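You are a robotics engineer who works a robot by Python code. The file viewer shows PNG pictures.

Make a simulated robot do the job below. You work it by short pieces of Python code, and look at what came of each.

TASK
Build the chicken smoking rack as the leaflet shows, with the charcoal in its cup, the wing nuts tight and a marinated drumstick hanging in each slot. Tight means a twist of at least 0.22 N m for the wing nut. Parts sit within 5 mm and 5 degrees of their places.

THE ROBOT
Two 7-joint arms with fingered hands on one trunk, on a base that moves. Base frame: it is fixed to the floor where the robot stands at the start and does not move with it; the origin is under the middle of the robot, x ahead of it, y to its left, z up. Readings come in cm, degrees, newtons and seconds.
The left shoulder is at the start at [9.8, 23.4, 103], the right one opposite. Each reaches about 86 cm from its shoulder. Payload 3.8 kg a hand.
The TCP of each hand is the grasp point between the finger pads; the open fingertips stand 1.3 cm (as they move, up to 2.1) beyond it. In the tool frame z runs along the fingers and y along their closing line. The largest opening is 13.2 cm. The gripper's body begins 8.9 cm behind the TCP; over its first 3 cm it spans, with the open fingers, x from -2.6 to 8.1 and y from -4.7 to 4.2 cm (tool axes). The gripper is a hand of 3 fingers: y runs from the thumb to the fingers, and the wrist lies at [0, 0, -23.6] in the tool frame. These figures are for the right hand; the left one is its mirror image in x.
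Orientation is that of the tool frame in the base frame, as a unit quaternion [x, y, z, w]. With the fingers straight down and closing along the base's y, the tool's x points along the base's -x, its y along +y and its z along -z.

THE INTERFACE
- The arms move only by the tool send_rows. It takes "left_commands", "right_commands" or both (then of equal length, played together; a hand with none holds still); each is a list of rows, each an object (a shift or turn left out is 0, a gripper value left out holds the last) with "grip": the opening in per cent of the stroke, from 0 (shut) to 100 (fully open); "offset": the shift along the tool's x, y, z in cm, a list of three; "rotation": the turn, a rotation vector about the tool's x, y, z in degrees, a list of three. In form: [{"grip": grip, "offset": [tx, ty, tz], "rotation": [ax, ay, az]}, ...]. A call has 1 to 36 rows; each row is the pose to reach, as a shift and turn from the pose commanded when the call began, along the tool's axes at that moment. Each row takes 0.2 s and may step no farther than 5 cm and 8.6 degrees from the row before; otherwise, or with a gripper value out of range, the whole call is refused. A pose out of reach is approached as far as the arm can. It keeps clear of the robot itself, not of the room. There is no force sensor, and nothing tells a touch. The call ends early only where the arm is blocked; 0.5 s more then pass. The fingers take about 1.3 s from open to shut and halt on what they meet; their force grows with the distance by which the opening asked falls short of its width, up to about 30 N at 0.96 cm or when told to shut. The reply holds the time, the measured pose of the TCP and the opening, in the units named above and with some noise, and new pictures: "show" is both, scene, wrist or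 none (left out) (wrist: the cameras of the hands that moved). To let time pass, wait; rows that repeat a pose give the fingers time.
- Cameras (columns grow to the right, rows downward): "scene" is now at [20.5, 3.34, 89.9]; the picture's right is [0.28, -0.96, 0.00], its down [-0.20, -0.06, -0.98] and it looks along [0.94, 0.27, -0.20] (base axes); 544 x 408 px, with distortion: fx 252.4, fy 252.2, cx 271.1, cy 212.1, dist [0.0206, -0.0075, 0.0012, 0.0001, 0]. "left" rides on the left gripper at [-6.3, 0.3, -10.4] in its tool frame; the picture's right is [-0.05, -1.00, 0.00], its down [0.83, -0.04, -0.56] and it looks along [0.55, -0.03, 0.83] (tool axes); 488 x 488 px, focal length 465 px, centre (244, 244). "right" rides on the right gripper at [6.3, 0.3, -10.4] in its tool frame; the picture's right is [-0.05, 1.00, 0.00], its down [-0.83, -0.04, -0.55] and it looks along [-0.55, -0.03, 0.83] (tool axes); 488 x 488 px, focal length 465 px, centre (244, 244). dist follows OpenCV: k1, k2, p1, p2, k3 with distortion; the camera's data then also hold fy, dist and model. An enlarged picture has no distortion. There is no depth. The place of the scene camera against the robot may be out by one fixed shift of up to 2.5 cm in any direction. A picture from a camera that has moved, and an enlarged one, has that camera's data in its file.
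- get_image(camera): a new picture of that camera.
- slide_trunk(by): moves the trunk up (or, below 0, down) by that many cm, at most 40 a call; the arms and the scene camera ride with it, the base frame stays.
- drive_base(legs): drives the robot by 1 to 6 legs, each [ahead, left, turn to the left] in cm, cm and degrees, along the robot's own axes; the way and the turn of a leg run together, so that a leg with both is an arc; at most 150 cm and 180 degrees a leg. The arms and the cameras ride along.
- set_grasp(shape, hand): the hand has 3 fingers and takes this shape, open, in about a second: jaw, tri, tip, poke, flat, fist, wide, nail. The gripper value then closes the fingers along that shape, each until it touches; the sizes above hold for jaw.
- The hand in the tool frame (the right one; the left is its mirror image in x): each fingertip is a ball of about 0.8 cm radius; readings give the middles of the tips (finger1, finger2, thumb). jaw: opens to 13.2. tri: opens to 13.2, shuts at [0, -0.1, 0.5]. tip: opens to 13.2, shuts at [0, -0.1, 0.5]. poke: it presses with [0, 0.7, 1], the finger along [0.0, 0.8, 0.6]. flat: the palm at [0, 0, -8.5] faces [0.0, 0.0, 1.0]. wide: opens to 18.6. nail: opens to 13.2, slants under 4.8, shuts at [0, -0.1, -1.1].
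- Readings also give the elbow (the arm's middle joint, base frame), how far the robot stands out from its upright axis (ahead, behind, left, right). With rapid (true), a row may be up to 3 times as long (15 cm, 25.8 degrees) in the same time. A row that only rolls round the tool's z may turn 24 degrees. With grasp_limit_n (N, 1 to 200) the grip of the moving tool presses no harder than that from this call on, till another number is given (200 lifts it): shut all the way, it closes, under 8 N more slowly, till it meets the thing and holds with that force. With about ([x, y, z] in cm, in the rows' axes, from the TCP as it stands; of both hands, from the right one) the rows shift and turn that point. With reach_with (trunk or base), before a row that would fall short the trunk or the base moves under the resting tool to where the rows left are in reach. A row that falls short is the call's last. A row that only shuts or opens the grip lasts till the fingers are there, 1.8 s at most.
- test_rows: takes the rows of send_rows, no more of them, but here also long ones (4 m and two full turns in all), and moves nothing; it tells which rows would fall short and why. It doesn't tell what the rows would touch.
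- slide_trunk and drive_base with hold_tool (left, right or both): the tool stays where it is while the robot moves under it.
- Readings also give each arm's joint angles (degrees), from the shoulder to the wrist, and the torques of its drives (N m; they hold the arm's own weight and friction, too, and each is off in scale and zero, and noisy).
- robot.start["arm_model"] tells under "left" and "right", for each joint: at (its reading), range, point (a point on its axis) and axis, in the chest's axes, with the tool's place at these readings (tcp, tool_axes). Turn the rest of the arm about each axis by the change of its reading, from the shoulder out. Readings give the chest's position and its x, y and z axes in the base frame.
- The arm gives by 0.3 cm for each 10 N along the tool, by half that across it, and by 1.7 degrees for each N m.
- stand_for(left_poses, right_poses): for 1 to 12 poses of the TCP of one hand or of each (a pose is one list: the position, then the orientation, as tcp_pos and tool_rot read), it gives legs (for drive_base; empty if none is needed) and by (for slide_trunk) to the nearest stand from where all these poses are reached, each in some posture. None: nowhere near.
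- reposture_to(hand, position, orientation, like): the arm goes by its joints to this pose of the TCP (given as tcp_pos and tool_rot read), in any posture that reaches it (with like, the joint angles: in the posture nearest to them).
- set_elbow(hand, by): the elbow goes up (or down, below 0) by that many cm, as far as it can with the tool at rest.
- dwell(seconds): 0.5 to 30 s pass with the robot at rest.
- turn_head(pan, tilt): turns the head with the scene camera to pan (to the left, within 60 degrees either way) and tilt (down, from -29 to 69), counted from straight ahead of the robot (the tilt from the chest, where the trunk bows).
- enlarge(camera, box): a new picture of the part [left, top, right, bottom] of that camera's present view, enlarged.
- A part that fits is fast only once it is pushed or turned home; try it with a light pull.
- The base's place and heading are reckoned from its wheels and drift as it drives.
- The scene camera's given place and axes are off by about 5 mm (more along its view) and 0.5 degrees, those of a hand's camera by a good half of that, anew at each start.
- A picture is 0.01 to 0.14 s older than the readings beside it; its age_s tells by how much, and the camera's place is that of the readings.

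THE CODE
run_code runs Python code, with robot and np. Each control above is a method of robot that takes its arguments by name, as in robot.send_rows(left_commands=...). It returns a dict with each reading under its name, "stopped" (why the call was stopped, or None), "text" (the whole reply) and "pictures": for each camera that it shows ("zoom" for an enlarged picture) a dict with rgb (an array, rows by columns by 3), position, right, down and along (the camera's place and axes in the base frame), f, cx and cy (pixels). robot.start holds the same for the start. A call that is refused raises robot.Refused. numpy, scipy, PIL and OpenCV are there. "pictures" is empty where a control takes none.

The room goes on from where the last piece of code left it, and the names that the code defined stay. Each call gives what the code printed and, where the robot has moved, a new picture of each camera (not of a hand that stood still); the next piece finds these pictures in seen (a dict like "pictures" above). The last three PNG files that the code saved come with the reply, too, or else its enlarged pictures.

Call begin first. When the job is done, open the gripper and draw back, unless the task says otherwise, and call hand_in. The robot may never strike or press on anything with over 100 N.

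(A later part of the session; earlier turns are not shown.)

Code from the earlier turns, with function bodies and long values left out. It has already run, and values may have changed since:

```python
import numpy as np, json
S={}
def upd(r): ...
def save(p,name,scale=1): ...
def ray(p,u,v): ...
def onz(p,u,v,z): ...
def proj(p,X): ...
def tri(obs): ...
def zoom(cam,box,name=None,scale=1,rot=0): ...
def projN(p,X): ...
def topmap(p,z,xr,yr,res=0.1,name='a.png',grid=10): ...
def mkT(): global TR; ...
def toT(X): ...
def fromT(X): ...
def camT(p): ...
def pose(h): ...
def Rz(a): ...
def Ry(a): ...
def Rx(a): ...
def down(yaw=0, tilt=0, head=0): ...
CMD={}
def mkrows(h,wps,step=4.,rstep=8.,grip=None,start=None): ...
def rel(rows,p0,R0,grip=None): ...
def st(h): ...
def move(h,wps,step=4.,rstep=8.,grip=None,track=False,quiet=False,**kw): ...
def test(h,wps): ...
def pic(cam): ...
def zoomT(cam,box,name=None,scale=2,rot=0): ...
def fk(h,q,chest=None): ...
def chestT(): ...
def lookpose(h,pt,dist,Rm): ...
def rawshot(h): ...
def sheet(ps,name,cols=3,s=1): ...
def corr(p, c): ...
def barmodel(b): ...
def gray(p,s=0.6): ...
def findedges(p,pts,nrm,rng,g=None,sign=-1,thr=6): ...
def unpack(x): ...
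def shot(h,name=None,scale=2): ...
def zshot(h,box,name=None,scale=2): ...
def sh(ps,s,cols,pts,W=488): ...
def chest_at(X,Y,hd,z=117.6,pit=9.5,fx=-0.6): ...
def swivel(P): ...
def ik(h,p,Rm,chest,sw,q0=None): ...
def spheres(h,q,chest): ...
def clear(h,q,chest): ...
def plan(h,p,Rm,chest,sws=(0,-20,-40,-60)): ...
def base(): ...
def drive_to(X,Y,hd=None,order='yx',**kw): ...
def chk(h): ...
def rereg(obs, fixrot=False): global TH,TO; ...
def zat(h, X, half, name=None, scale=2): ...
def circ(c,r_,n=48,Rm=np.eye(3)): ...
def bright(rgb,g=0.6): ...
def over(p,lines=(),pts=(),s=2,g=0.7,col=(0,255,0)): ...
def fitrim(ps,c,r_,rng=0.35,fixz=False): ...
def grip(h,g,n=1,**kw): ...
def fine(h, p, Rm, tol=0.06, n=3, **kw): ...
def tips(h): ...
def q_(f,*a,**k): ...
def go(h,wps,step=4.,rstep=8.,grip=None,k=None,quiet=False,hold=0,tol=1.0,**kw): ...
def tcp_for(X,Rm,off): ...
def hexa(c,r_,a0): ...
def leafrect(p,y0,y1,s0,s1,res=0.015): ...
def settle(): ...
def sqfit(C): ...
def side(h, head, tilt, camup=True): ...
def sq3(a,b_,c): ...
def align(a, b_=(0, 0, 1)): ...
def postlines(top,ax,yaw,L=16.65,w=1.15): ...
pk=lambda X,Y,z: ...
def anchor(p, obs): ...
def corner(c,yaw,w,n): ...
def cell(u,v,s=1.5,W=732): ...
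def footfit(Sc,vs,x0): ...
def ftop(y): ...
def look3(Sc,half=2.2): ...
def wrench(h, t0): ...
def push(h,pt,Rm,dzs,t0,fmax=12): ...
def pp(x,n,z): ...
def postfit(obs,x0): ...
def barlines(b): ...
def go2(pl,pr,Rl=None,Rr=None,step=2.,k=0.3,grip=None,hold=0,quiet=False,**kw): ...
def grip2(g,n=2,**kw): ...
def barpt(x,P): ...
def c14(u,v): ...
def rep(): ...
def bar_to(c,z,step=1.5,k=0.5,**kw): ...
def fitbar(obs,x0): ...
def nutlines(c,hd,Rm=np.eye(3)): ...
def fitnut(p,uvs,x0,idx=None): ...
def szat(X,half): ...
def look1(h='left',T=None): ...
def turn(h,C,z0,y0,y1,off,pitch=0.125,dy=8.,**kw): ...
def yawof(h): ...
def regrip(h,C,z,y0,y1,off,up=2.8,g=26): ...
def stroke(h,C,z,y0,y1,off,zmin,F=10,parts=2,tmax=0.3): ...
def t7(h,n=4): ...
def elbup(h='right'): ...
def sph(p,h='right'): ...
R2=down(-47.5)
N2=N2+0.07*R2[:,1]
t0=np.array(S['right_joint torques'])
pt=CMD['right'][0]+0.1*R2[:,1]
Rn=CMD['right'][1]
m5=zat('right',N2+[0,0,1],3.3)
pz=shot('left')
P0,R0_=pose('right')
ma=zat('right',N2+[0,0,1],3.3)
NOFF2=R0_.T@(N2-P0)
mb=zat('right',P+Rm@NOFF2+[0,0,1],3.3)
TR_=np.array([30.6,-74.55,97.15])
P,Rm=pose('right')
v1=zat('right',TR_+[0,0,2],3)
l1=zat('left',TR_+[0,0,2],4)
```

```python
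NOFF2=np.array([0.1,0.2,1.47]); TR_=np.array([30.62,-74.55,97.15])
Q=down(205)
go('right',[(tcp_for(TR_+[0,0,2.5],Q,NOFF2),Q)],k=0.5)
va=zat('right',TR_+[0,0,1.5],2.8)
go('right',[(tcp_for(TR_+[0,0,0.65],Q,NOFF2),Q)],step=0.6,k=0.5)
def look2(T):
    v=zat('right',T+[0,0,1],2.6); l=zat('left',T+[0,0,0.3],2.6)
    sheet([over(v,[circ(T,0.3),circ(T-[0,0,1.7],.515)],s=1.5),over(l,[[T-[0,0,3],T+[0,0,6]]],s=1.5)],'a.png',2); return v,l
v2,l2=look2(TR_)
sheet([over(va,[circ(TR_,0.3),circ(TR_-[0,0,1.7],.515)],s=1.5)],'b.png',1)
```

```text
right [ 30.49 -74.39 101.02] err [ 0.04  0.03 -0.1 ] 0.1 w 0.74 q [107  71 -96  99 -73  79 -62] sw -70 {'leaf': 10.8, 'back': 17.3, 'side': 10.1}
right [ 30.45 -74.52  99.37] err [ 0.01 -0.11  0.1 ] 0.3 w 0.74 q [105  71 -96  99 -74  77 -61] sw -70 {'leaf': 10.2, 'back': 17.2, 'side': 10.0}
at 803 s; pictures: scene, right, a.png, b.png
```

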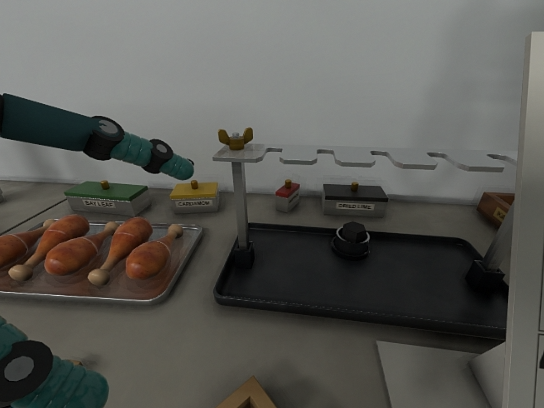

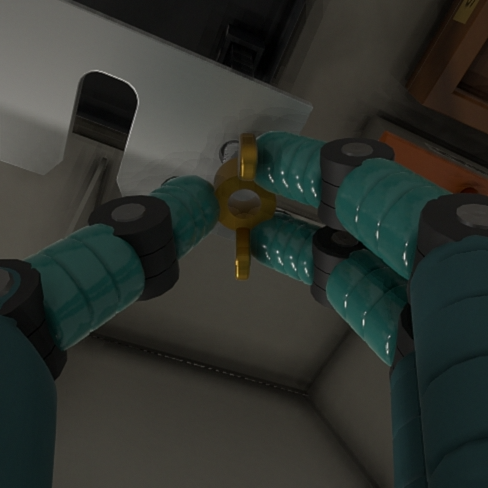

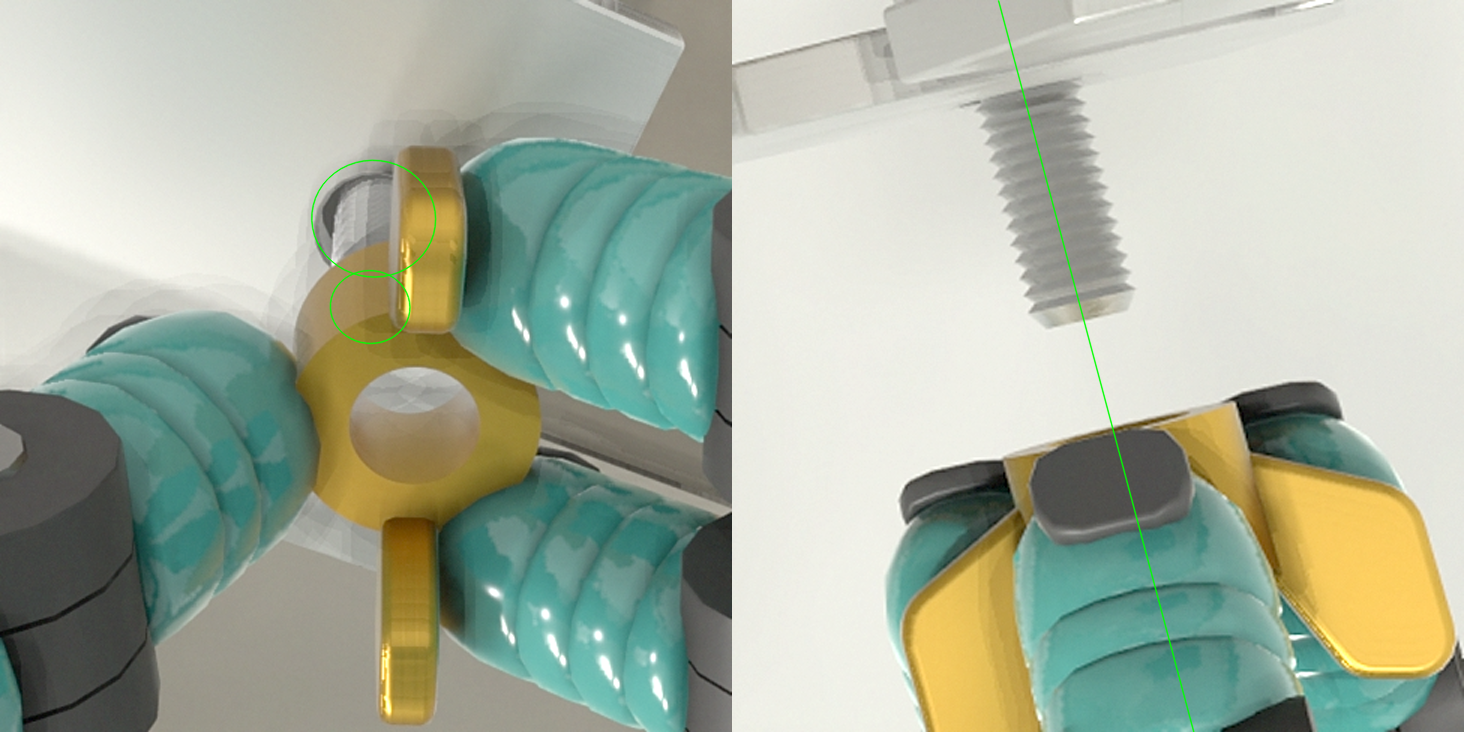

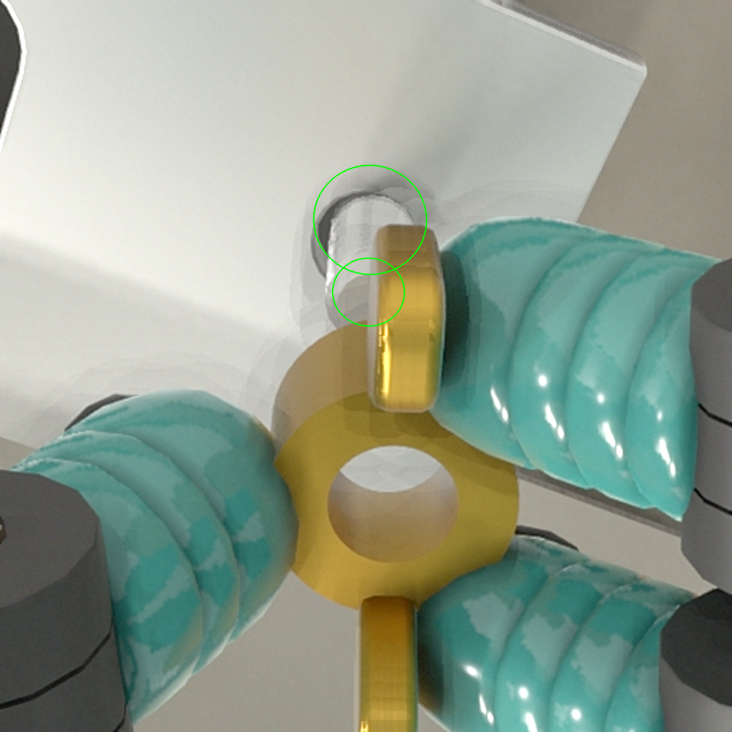

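```python
pt=CMD['right'][0]-0.19*Q[:,1]; Rn=CMD['right'][1]
go('right',[(pt-[0,0,0.45],Rn)],step=.3,k=0); t0=np.array(S['right_joint torques'])
va,la=look2(TR_); import shutil; shutil.copy('a.png','b.png')
dz=push('right',pt,Rn,[0.7,0.9,1.1],t0,fmax=3)
look2(TR_);
```

```text
right [ 30.36 -74.34  98.91] err [-0.01 -0.05  0.04] 0.2 w 0.74 q [105  70 -96  99 -74  76 -60] sw -70 {'leaf': 9.9, 'back': 17.4, 'side': 10.2}
0.7 [ 30.46 -74.18  98.69] [0.1  0.11 0.07] [ 1. -0. -0.] 0.74
0.9 [ 30.43 -74.33  98.48] [ 0.06 -0.04  0.06] [ 1. -0. -1.] 0.74
1.1 [ 30.33 -74.31  98.26] [-0.04 -0.02  0.04] [ 2. -0. -2.] 0.74
at 806 s; pictures: scene, right, b.png, a.png
```

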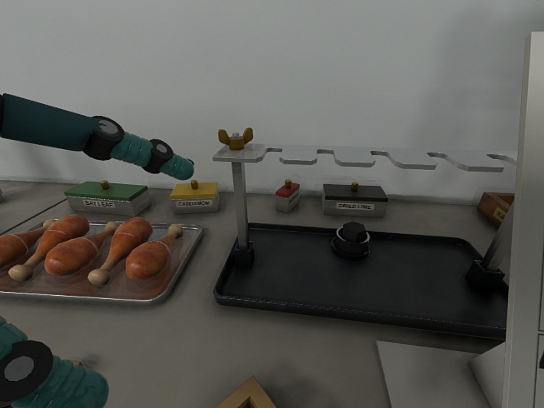

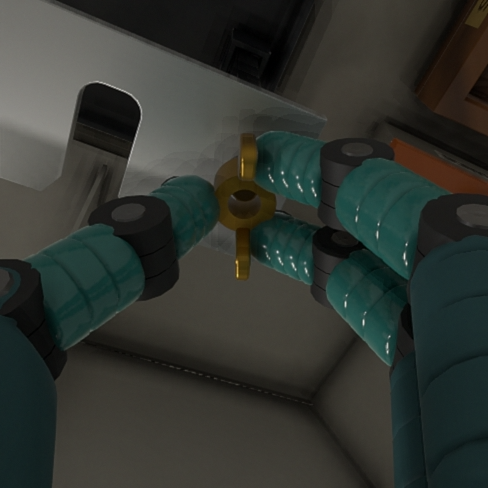

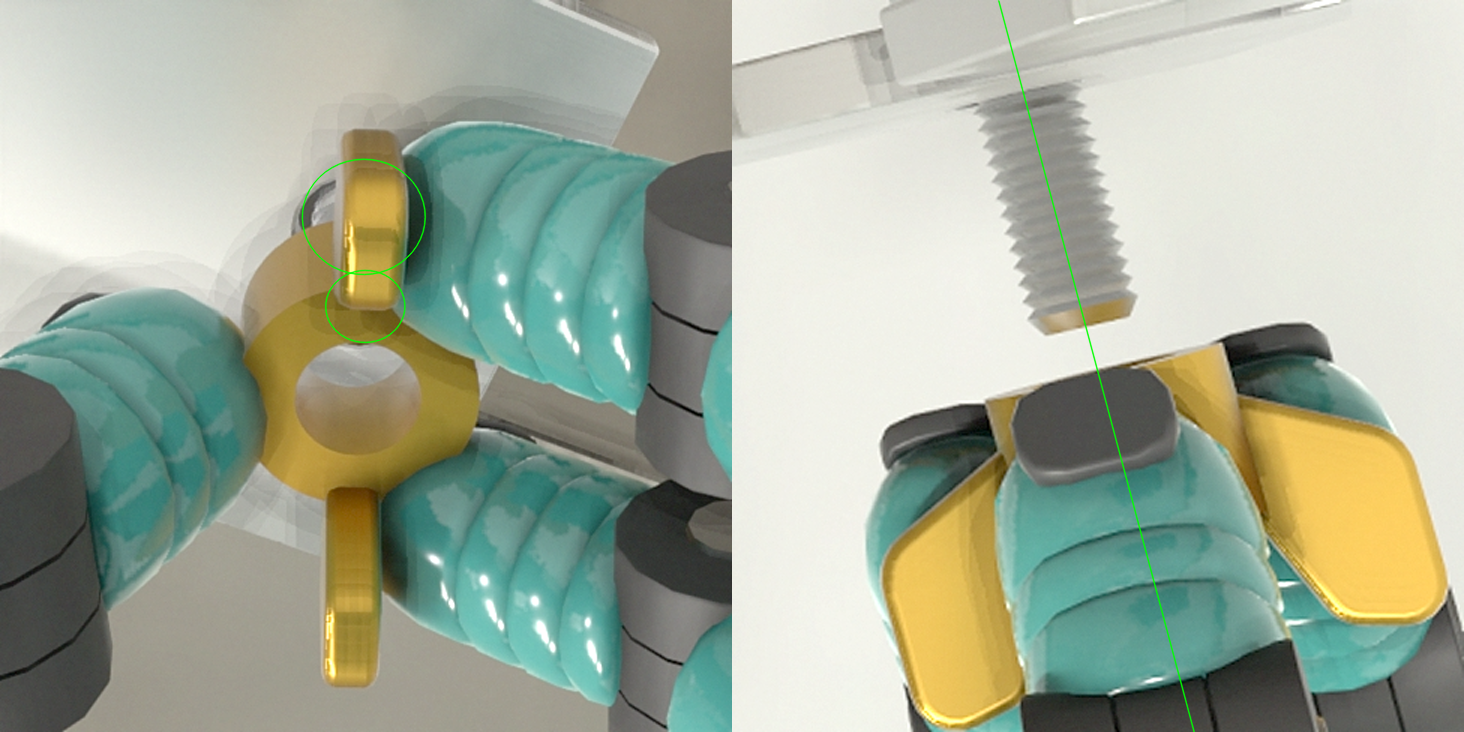

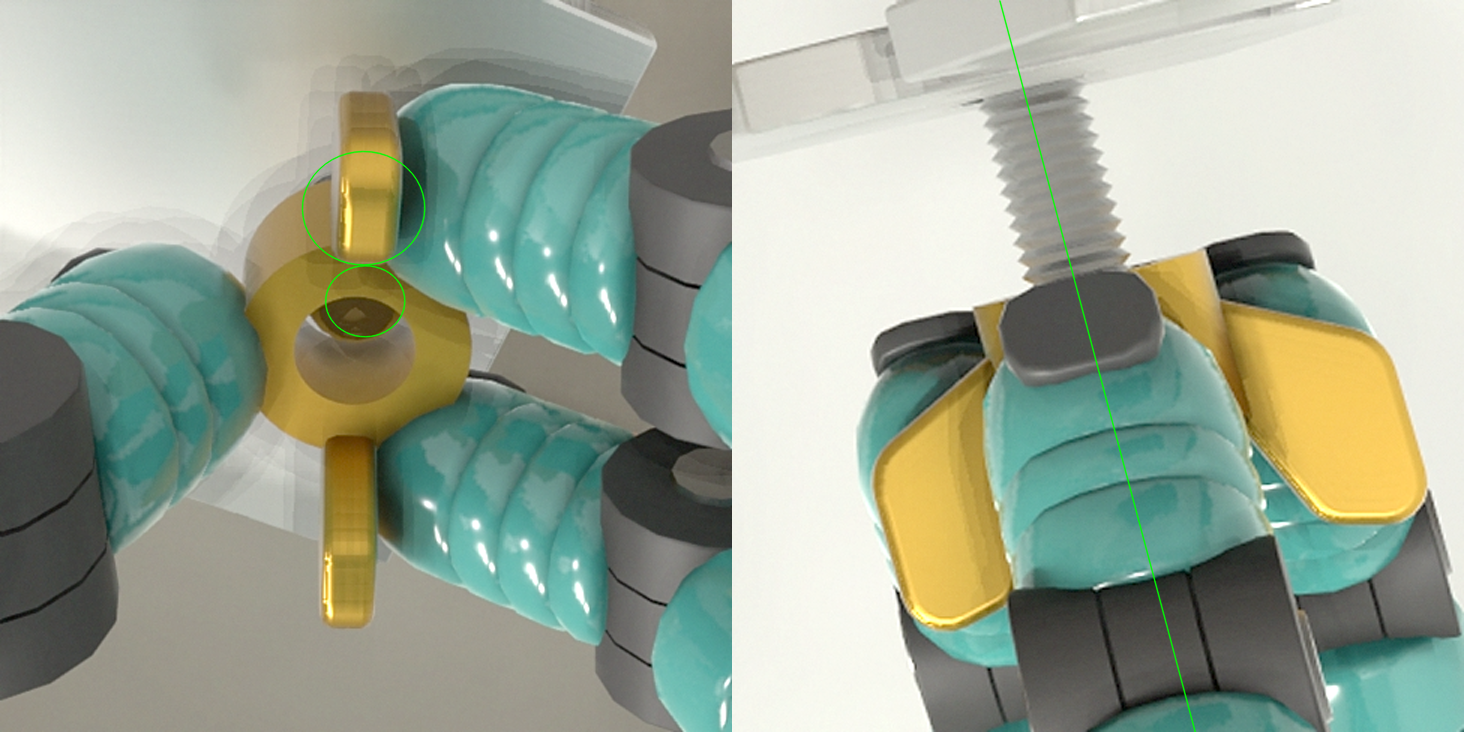

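```python
pt=pt-0.08*np.array([0.9,0.44,0])
dz=push('right',pt,Rn,[1.4,1.7,1.9,2.05,2.2,2.35],t0,fmax=3)
look2(TR_);print(S['right_fingertips'],t7('right',3))
```

```text
1.4 [ 30.22 -74.3   97.77] [-0.08  0.03 -0.15] [ 2.  0. -1.] 0.74
1.7 [ 30.34 -74.31  97.77] [0.05 0.01 0.15] [ 2. -0. -1.] 0.74
1.9 [ 30.37 -74.16  97.54] [0.08 0.17 0.12] [ 1.  0. -1.] 0.58
2.05 [ 30.39 -74.16  97.5 ] [0.09 0.17 0.23] [ 1. -1.  3.] 0.58
[[1.15, 1.25, 0.51], [-1.19, 0.93, 0.34], [-0.01, -1.27, 0.52]] (0.137, [0.15, 0.12, 0.14])
at 810 s; pictures: scene, right, a.png
```

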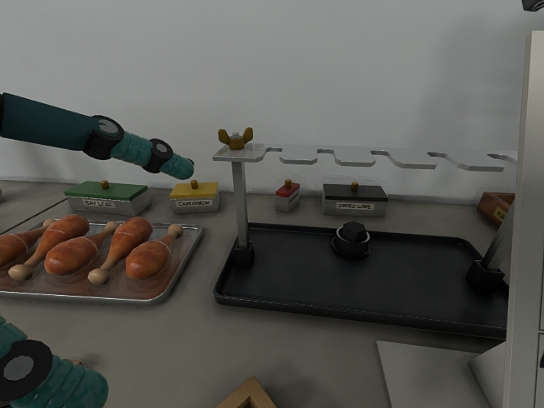

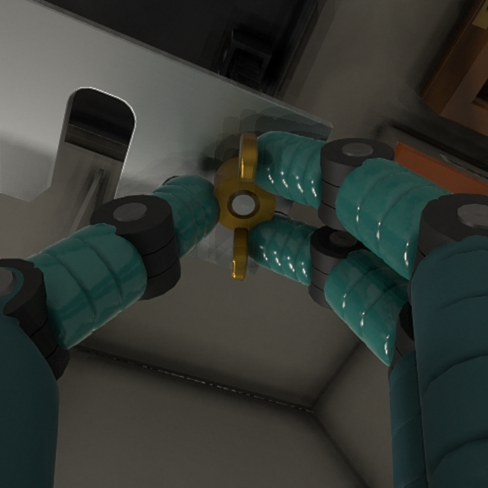

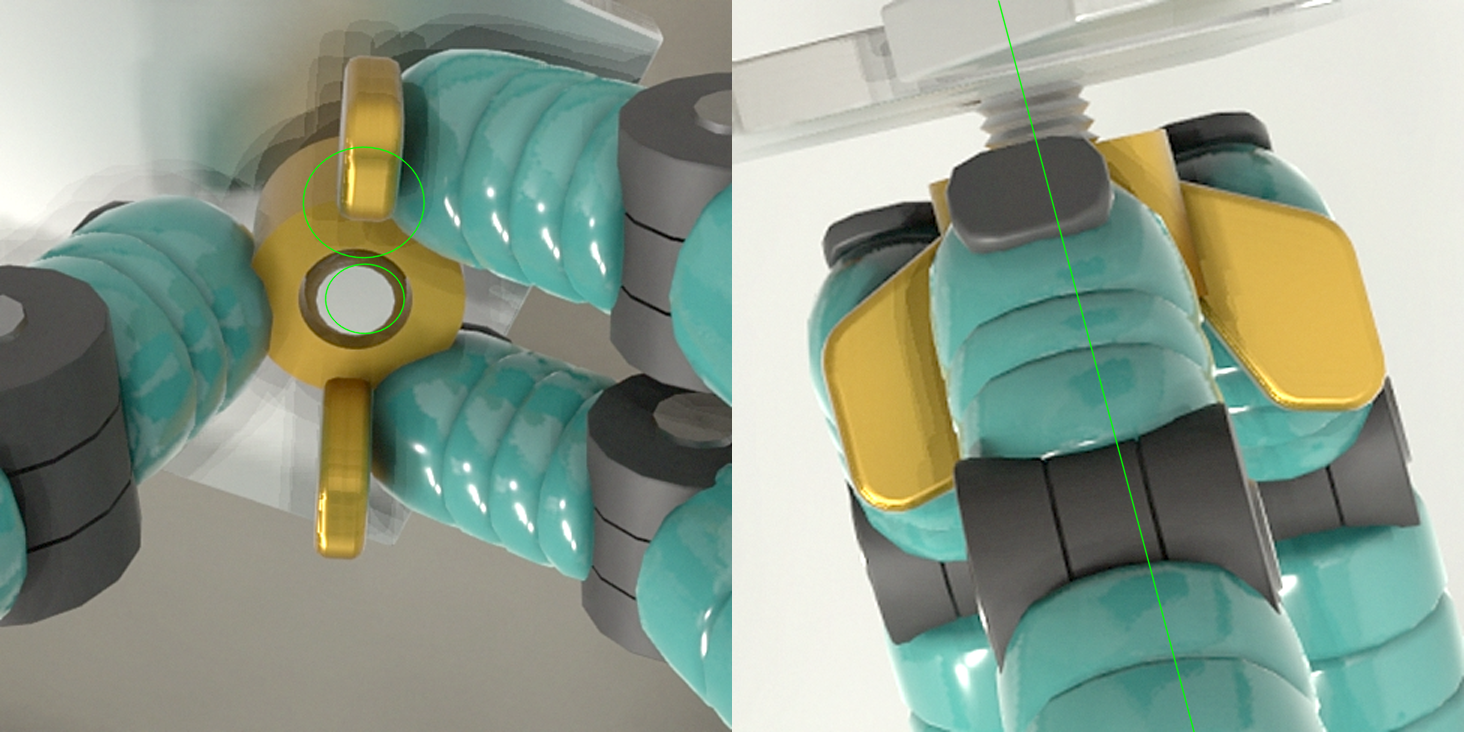

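```python
OFF2=np.array([0.05,0.33]); c0,Q0=CMD['right']; C2=(c0+Q0@np.array([*OFF2,0.8]))[:2]; zz=c0[2]+0.05; print(C2,zz)
for a,b in((205,130),(130,55),(55,-15)):
    zz=turn('right',C2,zz,a,b,OFF2); print(wrench('right',t0).round(1),clear('right',S['right_joint angles'],chestT()))
va,la=look2(TR_); shutil.copy('a.png','b.png')
C2m=np.array([30.58,-74.52])
regrip('right',C2m,zz,-15,170,OFF2); print(t7('right',4))
v=zat('right',TR_,3); l=zat('left',TR_+[0,0,0],2.6)
sheet([over(v,nutlines(np.array([*C2m,95.8]),170),s=1.5),over(l,s=1.5)],'a.png',2)
```

```text
[ 30.48 -74.61] 97.32000000000001
yaw 130.1 of 130 [ 30.67 -74.27  97.45] e [-0.03  0.09  0.16] t7 0.19 q7 13.1 w 0.66
[-0.7 -0.5  2.2] {'leaf': 8.9, 'back': 18.8, 'side': 10.8}
yaw 55.0 of 55 [ 30.78 -74.72  97.33] e [-0.    0.04  0.06] t7 0.21 q7 86.4 w 0.76
[0.4 0.1 2.9] {'leaf': 8.7, 'back': 20.6, 'side': 11.3}
yaw -15.2 of -15 [ 30.44 -74.86  97.37] e [-0.01  0.08  0.13] t7 0.2 q7 155.5 w 0.77
[-1.6 -1.2  6.5] {'leaf': 5.9, 'back': 20.0, 'side': 11.9}
(0.135, [0.15, 0.14, 0.12, 0.13])
at 827 s; pictures: scene, right, b.png, a.png
```

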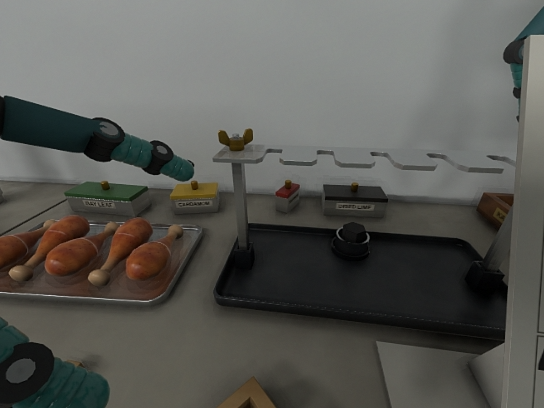

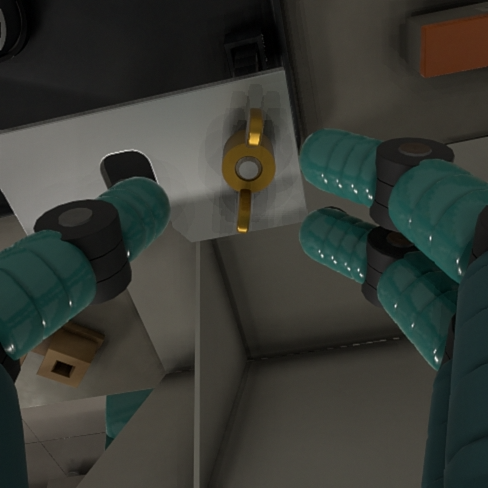

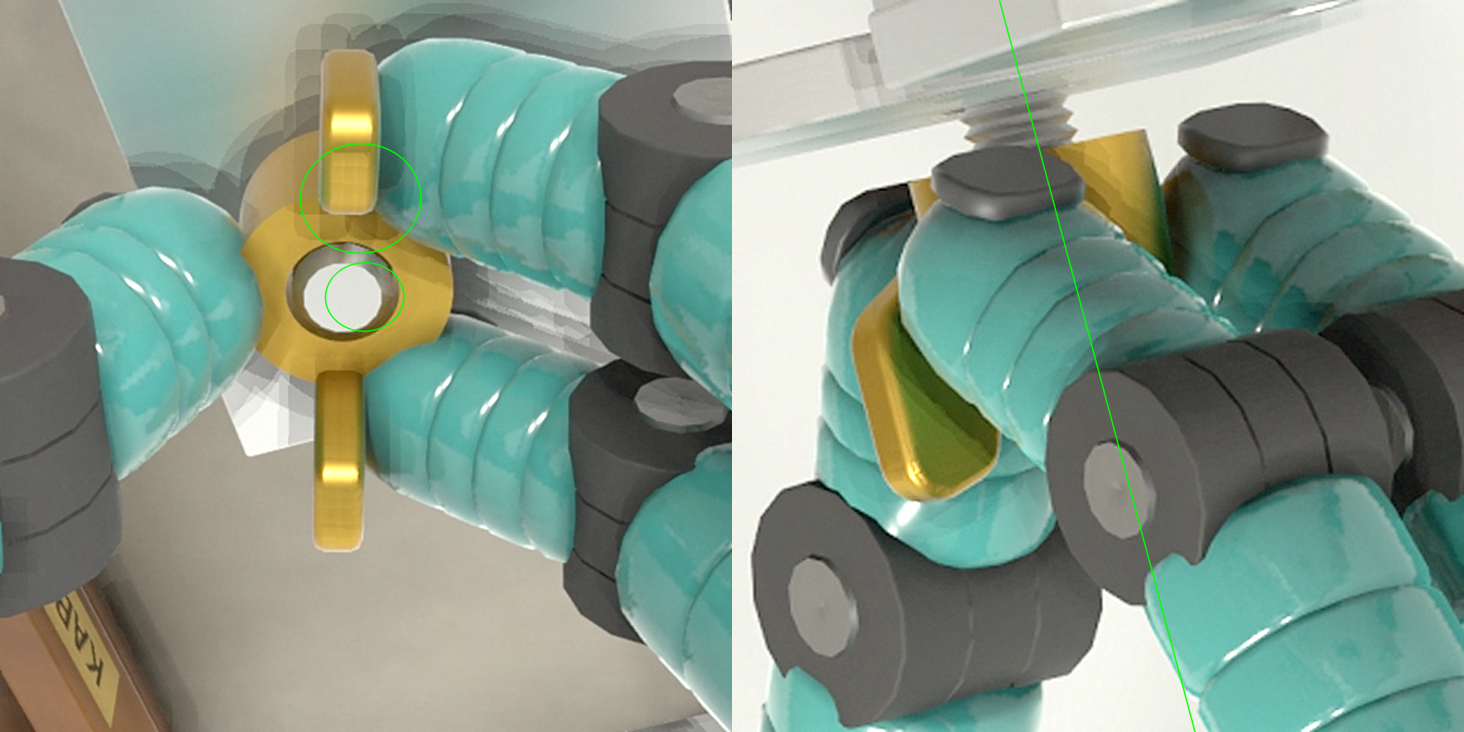

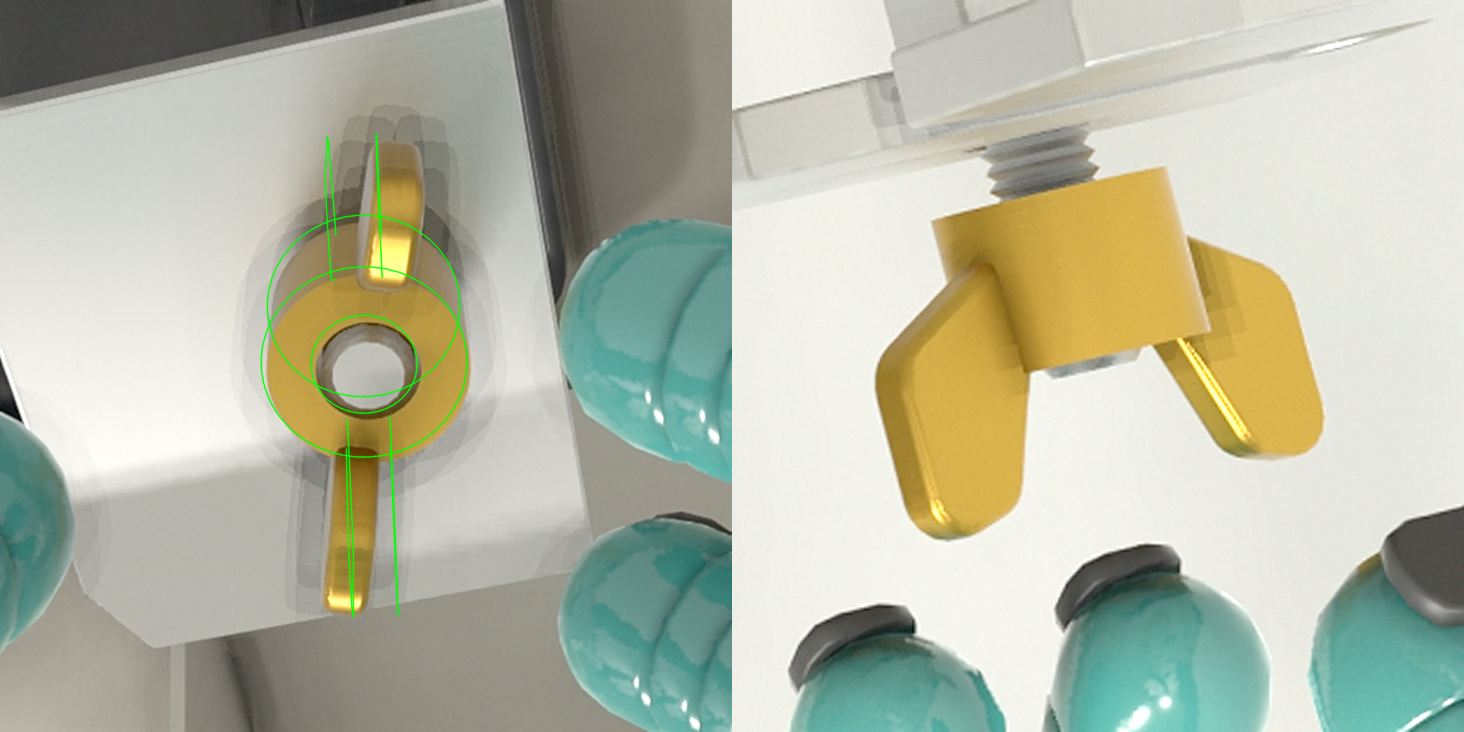

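```python
ims=[]; zz=97.33; y0=164
for i in range(4):
    zz,yb,hit=stroke('right',C2m,zz,y0,40,OFF2,97.12,F=10,parts=2,tmax=0.31)
    if hit: break
    y0=220; regrip('right',C2m,zz,yb,y0,OFF2); ims.append(over(zat('left',TR_,2.6),s=1.0))
v=zat('right',TR_,3)
sheet(ims+[over(v,nutlines(np.array([*C2m,95.6]),y0),s=1.)],'a.png',3);print(yb,hit,zz)
```

```text
gripped 0.84 [[1.27, 1.05, 0.5], [-1.21, 1.13, 0.48], [-0.02, -1.33, 0.39]] t7 0.1
yaw 101.7 of 102.0 [ 31.01 -74.5   97.11] e [ 0.12 -0.1  -0.2 ] t7 0.12 q7 40.8 w 0.81
yaw 39.9 of 40.0 [ 30.99 -74.9   97.25] e [ 0.16 -0.16 -0.04] t7 0.21 q7 101.5 w 0.8
gripped 0.87 [[1.14, 1.15, 0.48], [-1.25, 1.35, 0.45], [0.03, -1.2, 0.38]] t7 0.11
yaw 130.1 of 130.0 [ 30.71 -74.29  97.24] e [-0.09 -0.02 -0.02] t7 0.11 q7 13.3 w 0.87
yaw 40.0 of 40.0 [ 30.81 -74.68  97.28] e [-0.02  0.06  0.06] t7 0.2 q7 101.4 w 0.83
gripped 0.83 [[1.25, 1.1, 0.51], [-1.15, 1.31, 0.48], [0.01, -1.14, 0.34]] t7 0.14
yaw 129.8 of 130.0 [ 30.9  -74.34  97.31] e [ 0.1  -0.07  0.12] t7 0.16 q7 13.8 w 0.86
yaw 40.0 of 40.0 [ 30.63 -74.66  97.19] e [-0.2   0.08  0.03] t7 0.2 q7 101.7 w 0.86
gripped 0.6 [[1.19, 1.04, 0.57], [-1.19, 1.17, 0.62], [0.04, -1.23, 0.41]] t7 0.14
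yaw 130.2 of 130.0 [ 30.78 -74.29  97.09] e [-0.02 -0.02 -0.04] t7 0.2 q7 13.5 w 0.59
yaw 40.4 of 40.0 [ 30.7  -74.68  97.05] e [-0.13  0.06 -0.05] t7 0.2 q7 101.4 w 0.61
40.0 False 97.09944444444444
at 896 s; pictures: scene, right, a.png
```

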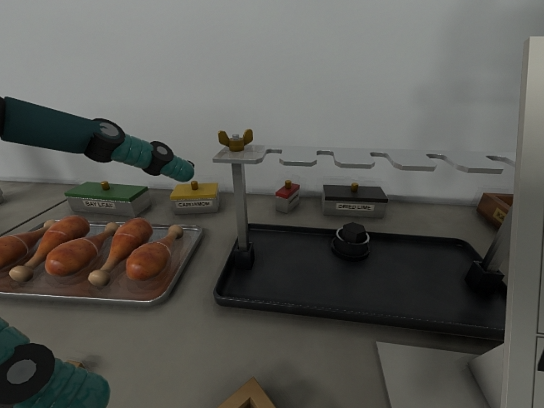

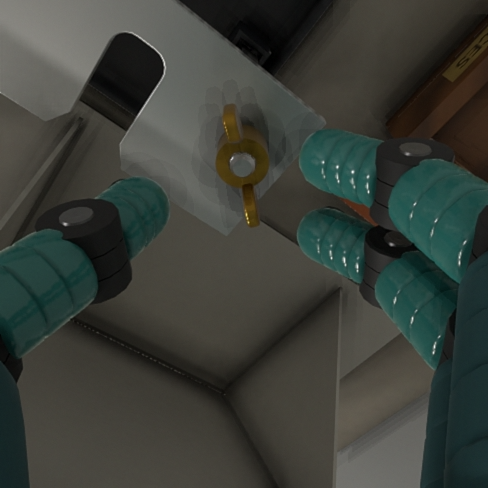

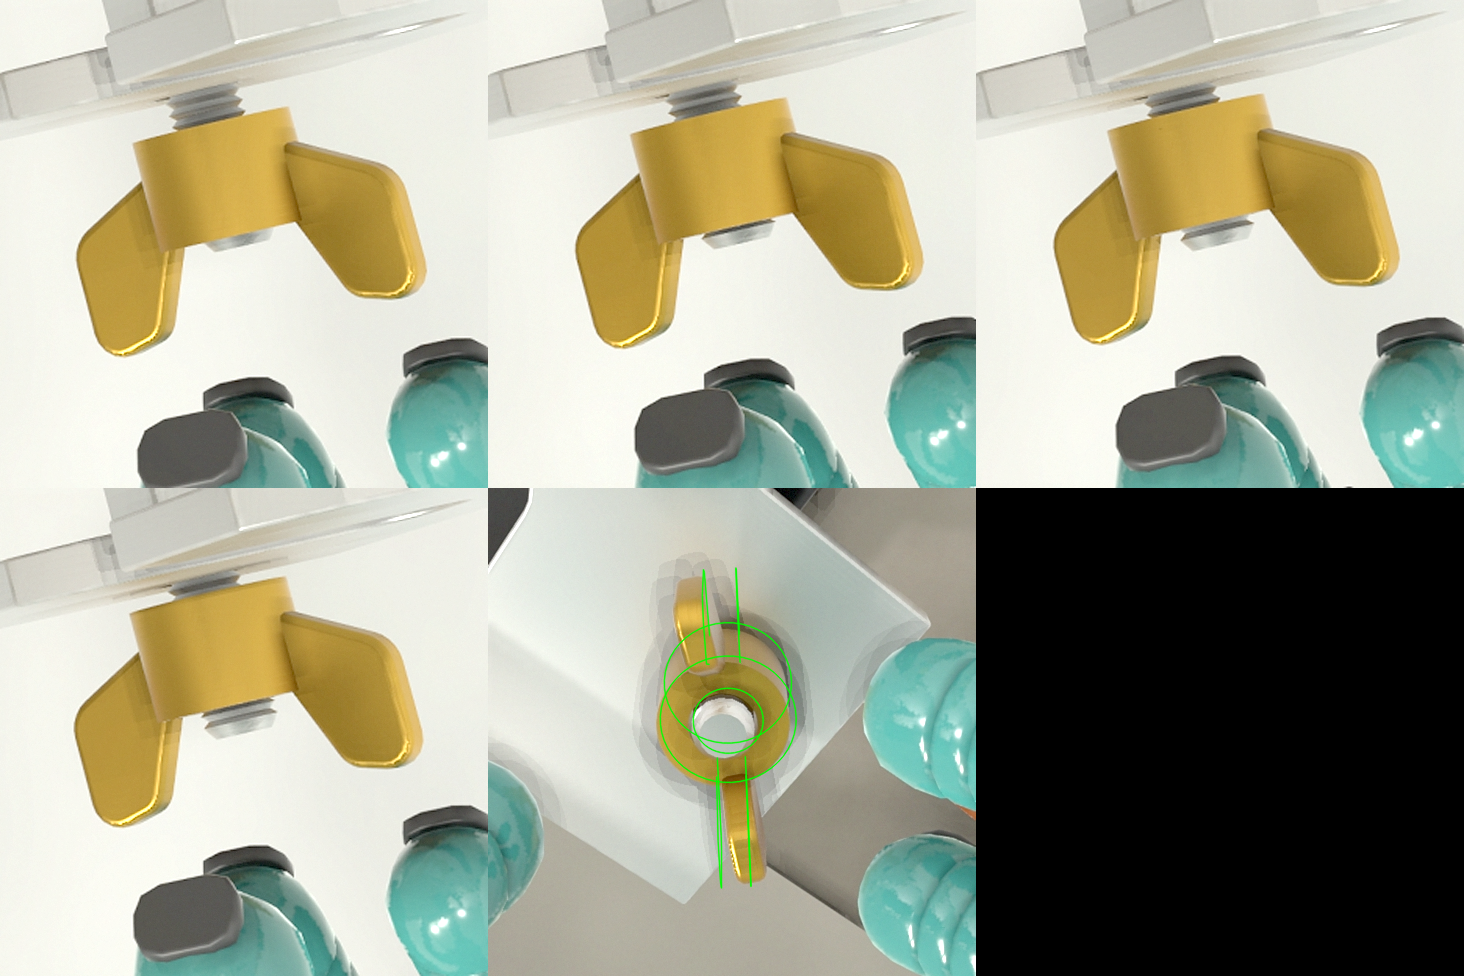

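```python
ims=[]; zz=97.1; y0=226
for i in range(5):
    zz,yb,hit=stroke('right',C2m,zz,y0,40,OFF2,97.15,F=10,parts=4,tmax=0.28)
    if hit: break
    regrip('right',C2m,zz,yb,y0,OFF2); ims.append(over(zat('left',TR_,2.6),s=1.0))
v=zat('right',TR_,3)
sheet(ims+[over(zat('left',TR_,2.6),s=1.0),over(v,s=1.)],'a.png',3);print(yb,hit,zz)
```

```text
gripped 0.56 [[1.23, 1.29, 0.56], [-1.21, 1.17, 0.6], [-0.01, -1.13, 0.49]] t7 0.21
yaw 179.5 of 179.5 [ 30.62 -74.19  97.02] e [ 0.09 -0.   -0.08] t7 0.21 q7 -34.6 w 0.56
yaw 132.9 of 133.0 [ 30.87 -74.24  97.16] e [0.09 0.02 0.06] t7 0.13 q7 11.1 w 0.55
yaw 86.5 of 86.5 [ 31.04 -74.51  97.13] e [ 0.13 -0.02  0.03] t7 0.14 q7 56.4 w 0.55
yaw 40.2 of 40.0 [ 30.85 -74.78  97.12] e [ 0.02 -0.04  0.02] t7 0.11 q7 101.9 w 0.55
gripped 0.91 [[1.2, 1.18, 0.55], [-1.25, 0.95, 0.51], [0.01, -1.31, 0.37]] t7 0.14
yaw 179.8 of 179.5 [ 30.54 -74.31  97.23] e [ 0.   -0.12  0.13] t7 0.21 q7 -34.5 w 0.91
yaw 132.8 of 133.0 [ 30.68 -74.25  97.15] e [-0.11  0.01  0.05] t7 0.19 q7 11.6 w 0.9
yaw 86.8 of 86.5 [ 30.88 -74.41  97.1 ] e [-0.03  0.08  0.  ] t7 0.19 q7 56.7 w 0.9
yaw 39.9 of 40.0 [ 30.78 -74.68  97.  ] e [-0.05  0.06 -0.1 ] t7 0.18 q7 102.9 w 0.9
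gripped 0.9 [[1.26, 1.19, 0.54], [-1.23, 0.99, 0.47], [-0.01, -1.31, 0.28]] t7 0.12
yaw 179.4 of 179.5 [ 30.49 -74.3   97.05] e [-0.05 -0.11 -0.05] t7 0.13 q7 -34.2 w 0.87
yaw 132.8 of 133.0 [ 30.77 -74.33  97.15] e [-0.02 -0.07  0.05] t7 0.2 q7 11.9 w 0.86
yaw 86.8 of 86.5 [ 30.79 -74.49  97.05] e [-0.12 -0.   -0.05] t7 0.19 q7 57.1 w 0.85
yaw 40.2 of 40.0 [ 30.78 -74.76  97.06] e [-0.05 -0.02 -0.04] t7 0.12 q7 102.9 w 0.84
gripped 0.86 [[1.24, 0.99, 0.5], [-1.26, 1.16, 0.52], [-0.02, -1.28, 0.35]] t7 0.1
yaw 179.7 of 179.5 [ 30.5  -74.22  97.07] e [-0.03 -0.03 -0.03] t7 0.15 q7 -34.5 w 0.84
yaw 133.2 of 133.0 [ 30.71 -74.41  97.02] e [-0.08 -0.15 -0.08] t7 0.36 q7 11.4 w 0.79
133.0 True 97.1
at 960 s; pictures: scene, right, a.png
```

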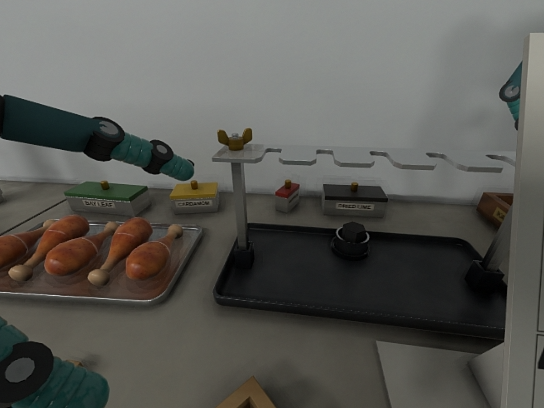

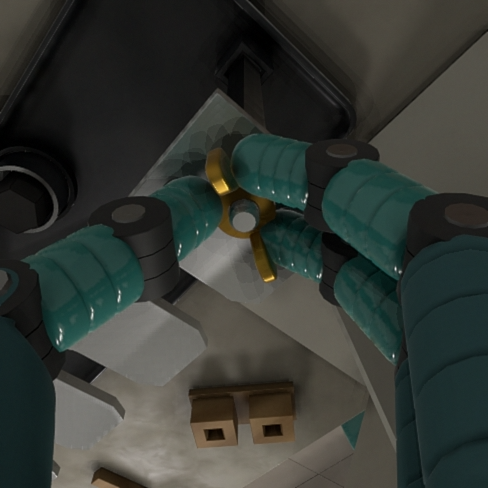

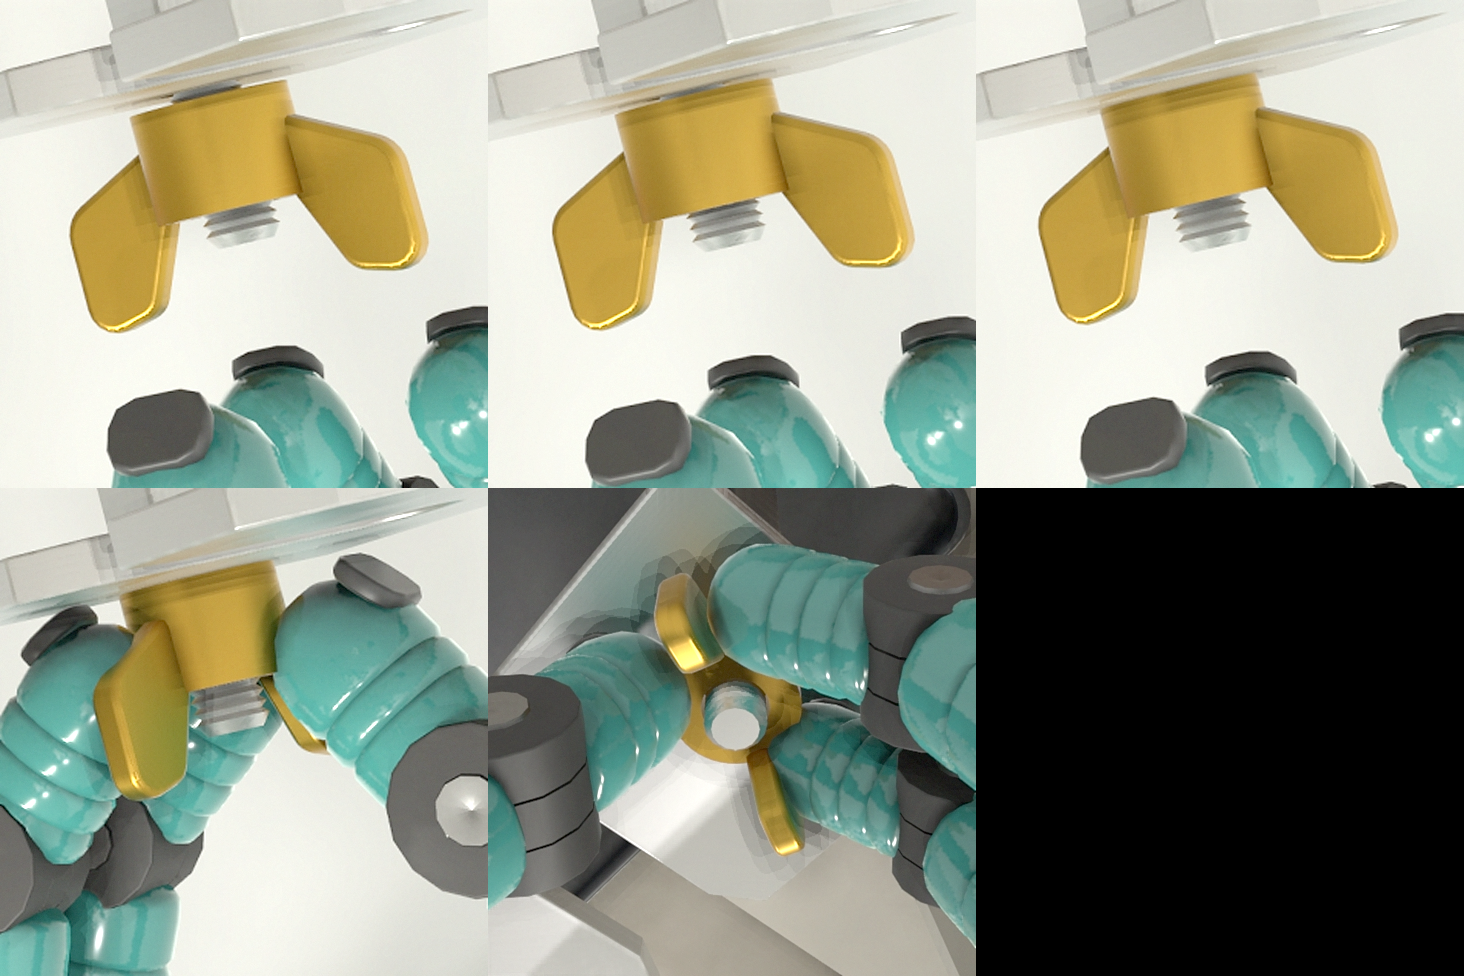

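```python
t0=np.array(S['right_joint torques'])
print(t7('right',3))
for F in (20,200):
    grip('right',0,3,grasp_limit_n=F); print(F,S['right_grip_width'],S['right_fingertips'],t7('right',2))
ims=[]; y=yb
for i in range(8):
    turn('right',C2m,zz,y,y-7,OFF2,pitch=0); y-=7
    m=t7('right',3); print('   ',m,wrench('right',t0).round(1),S['right_fingertips'])
    ims.append(over(zat('right',TR_,3.5),s=1.0))
    if m[0]>0.515: break
sheet(ims,'a.png',3)
```

```text
(0.323, [0.32, 0.33, 0.32])
20 0.76 [[1.17, 0.56, 0.43], [-1.25, 1.28, 0.48], [-0.03, -1.15, 0.31]] (0.335, [0.31, 0.36])
200 0.66 [[1.17, 0.56, 0.43], [-1.25, 1.28, 0.48], [-0.03, -1.06, 0.18]] (0.315, [0.31, 0.32])
yaw 126.3 of 126.0 [ 30.75 -74.43  96.99] e [-0.06 -0.14 -0.11] t7 0.32 q7 17.9 w 0.67
    (0.36, [0.35, 0.36, 0.37]) [ 1.8 -0.8 -1. ] [[1.19, 0.49, 0.41], [-1.25, 1.28, 0.48], [-0.03, -1.06, 0.18]]
yaw 119.4 of 119.0 [ 30.93 -74.59  97.09] e [ 0.09 -0.27 -0.01] t7 0.41 q7 24.8 w 0.68
    (0.39, [0.39, 0.4, 0.38]) [ 1.  -1.4 -1.3] [[1.19, 0.49, 0.41], [-1.25, 1.28, 0.48], [-0.03, -1.06, 0.18]]
yaw 112.4 of 112.0 [ 30.93 -74.55  96.87] e [ 0.06 -0.2  -0.23] t7 0.45 q7 31.6 w 0.68
    (0.417, [0.41, 0.39, 0.45]) [-0.1 -1.3 -1. ] [[1.19, 0.49, 0.41], [-1.25, 1.28, 0.48], [-0.03, -1.06, 0.18]]
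yaw 105.6 of 105.0 [ 30.96 -74.6   96.97] e [ 0.07 -0.22 -0.13] t7 0.47 q7 38.3 w 0.67
    (0.44, [0.41, 0.46, 0.45]) [ 0.4 -1.8 -1.4] [[1.19, 0.49, 0.41], [-1.25, 1.28, 0.48], [-0.03, -1.06, 0.18]]
yaw 98.4 of 98.0 [ 30.98 -74.65  96.97] e [ 0.08 -0.23 -0.13] t7 0.53 q7 45.3 w 0.67
    (0.493, [0.5, 0.5, 0.48]) [-0.1 -1.9 -1.6] [[1.19, 0.49, 0.41], [-1.25, 1.28, 0.48], [0.0, -1.02, 0.33]]
yaw 91.5 of 91.0 [ 30.78 -74.69  97.03] e [-0.13 -0.23 -0.07] t7 0.57 q7 52.3 w 0.67
    (0.52, [0.52, 0.51, 0.53]) [-0.3 -2.9 -1.3] [[1.19, 0.49, 0.41], [-1.25, 1.28, 0.48], [0.0, -1.02, 0.33]]
at 978 s; pictures: scene, right, a.png
```

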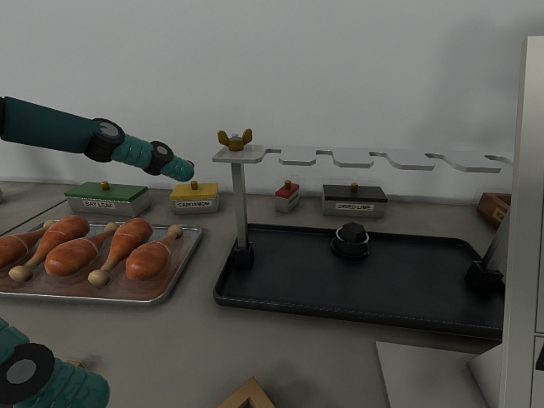

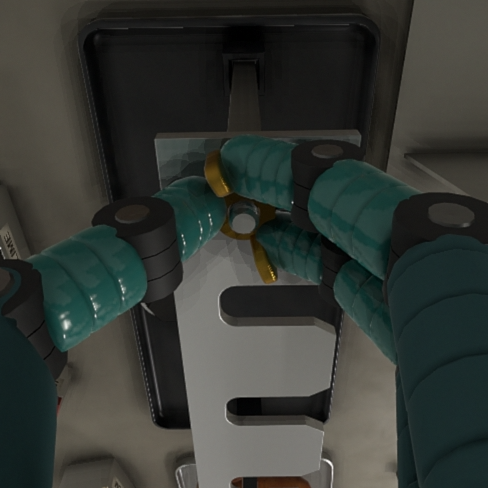

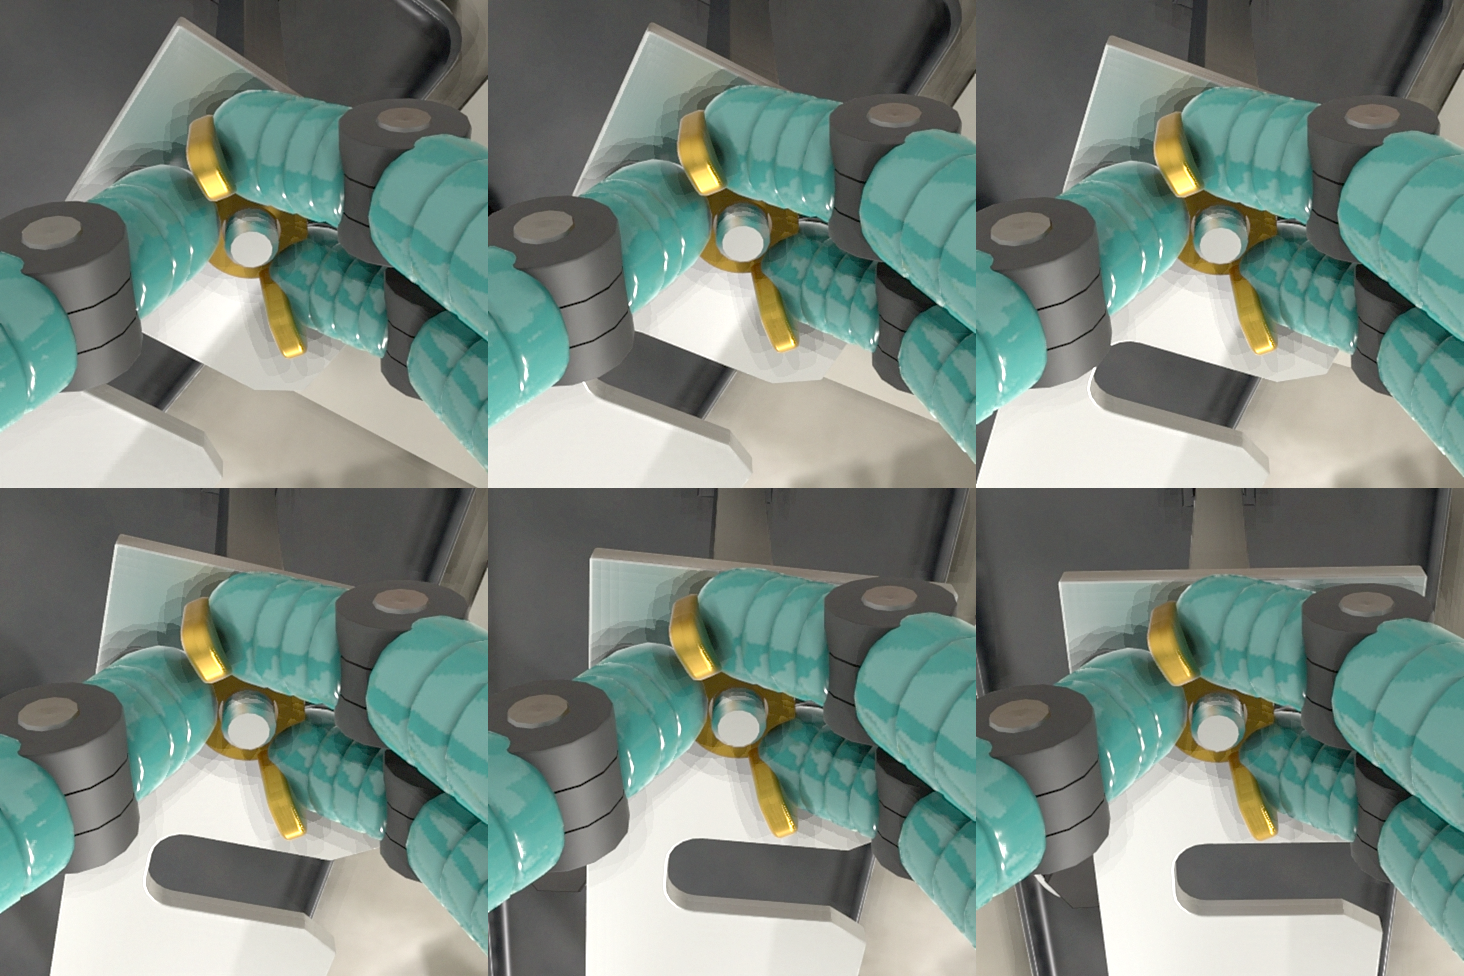

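```python
grip('right',26,4)
c0,Q0=CMD['right']; go('right',[(c0+[0,0,3],Q0)],step=0.8,k=0.5); go('right',[([30.5,-76,108],down(90))])
print(t7('right',4))
v=zat('right',TR_,3); l=zat('left',TR_,2.6); pr=shot('right')
sheet([over(v,s=1.3),over(l,s=1.3),over(pr,s=1.3)],'a.png',3)
```

```text
right [ 30.88 -74.47 100.14] err [-0.03 -0.01  0.04] 0.1 w 3.48 q [104  70 -94  98 -74  78  52] sw -71 {'leaf': 8.7, 'back': 19.9, 'side': 10.0}
right [ 30.32 -76.12 107.86] err [-0.18 -0.12 -0.14] 0.2 w 3.48 q [111  74 -92  96 -69  87  50] sw -74 {'leaf': 12.0, 'back': 20.4, 'side': 9.1}
(0.122, [0.12, 0.13, 0.12, 0.12])
at 984 s; pictures: scene, right, a.png
```

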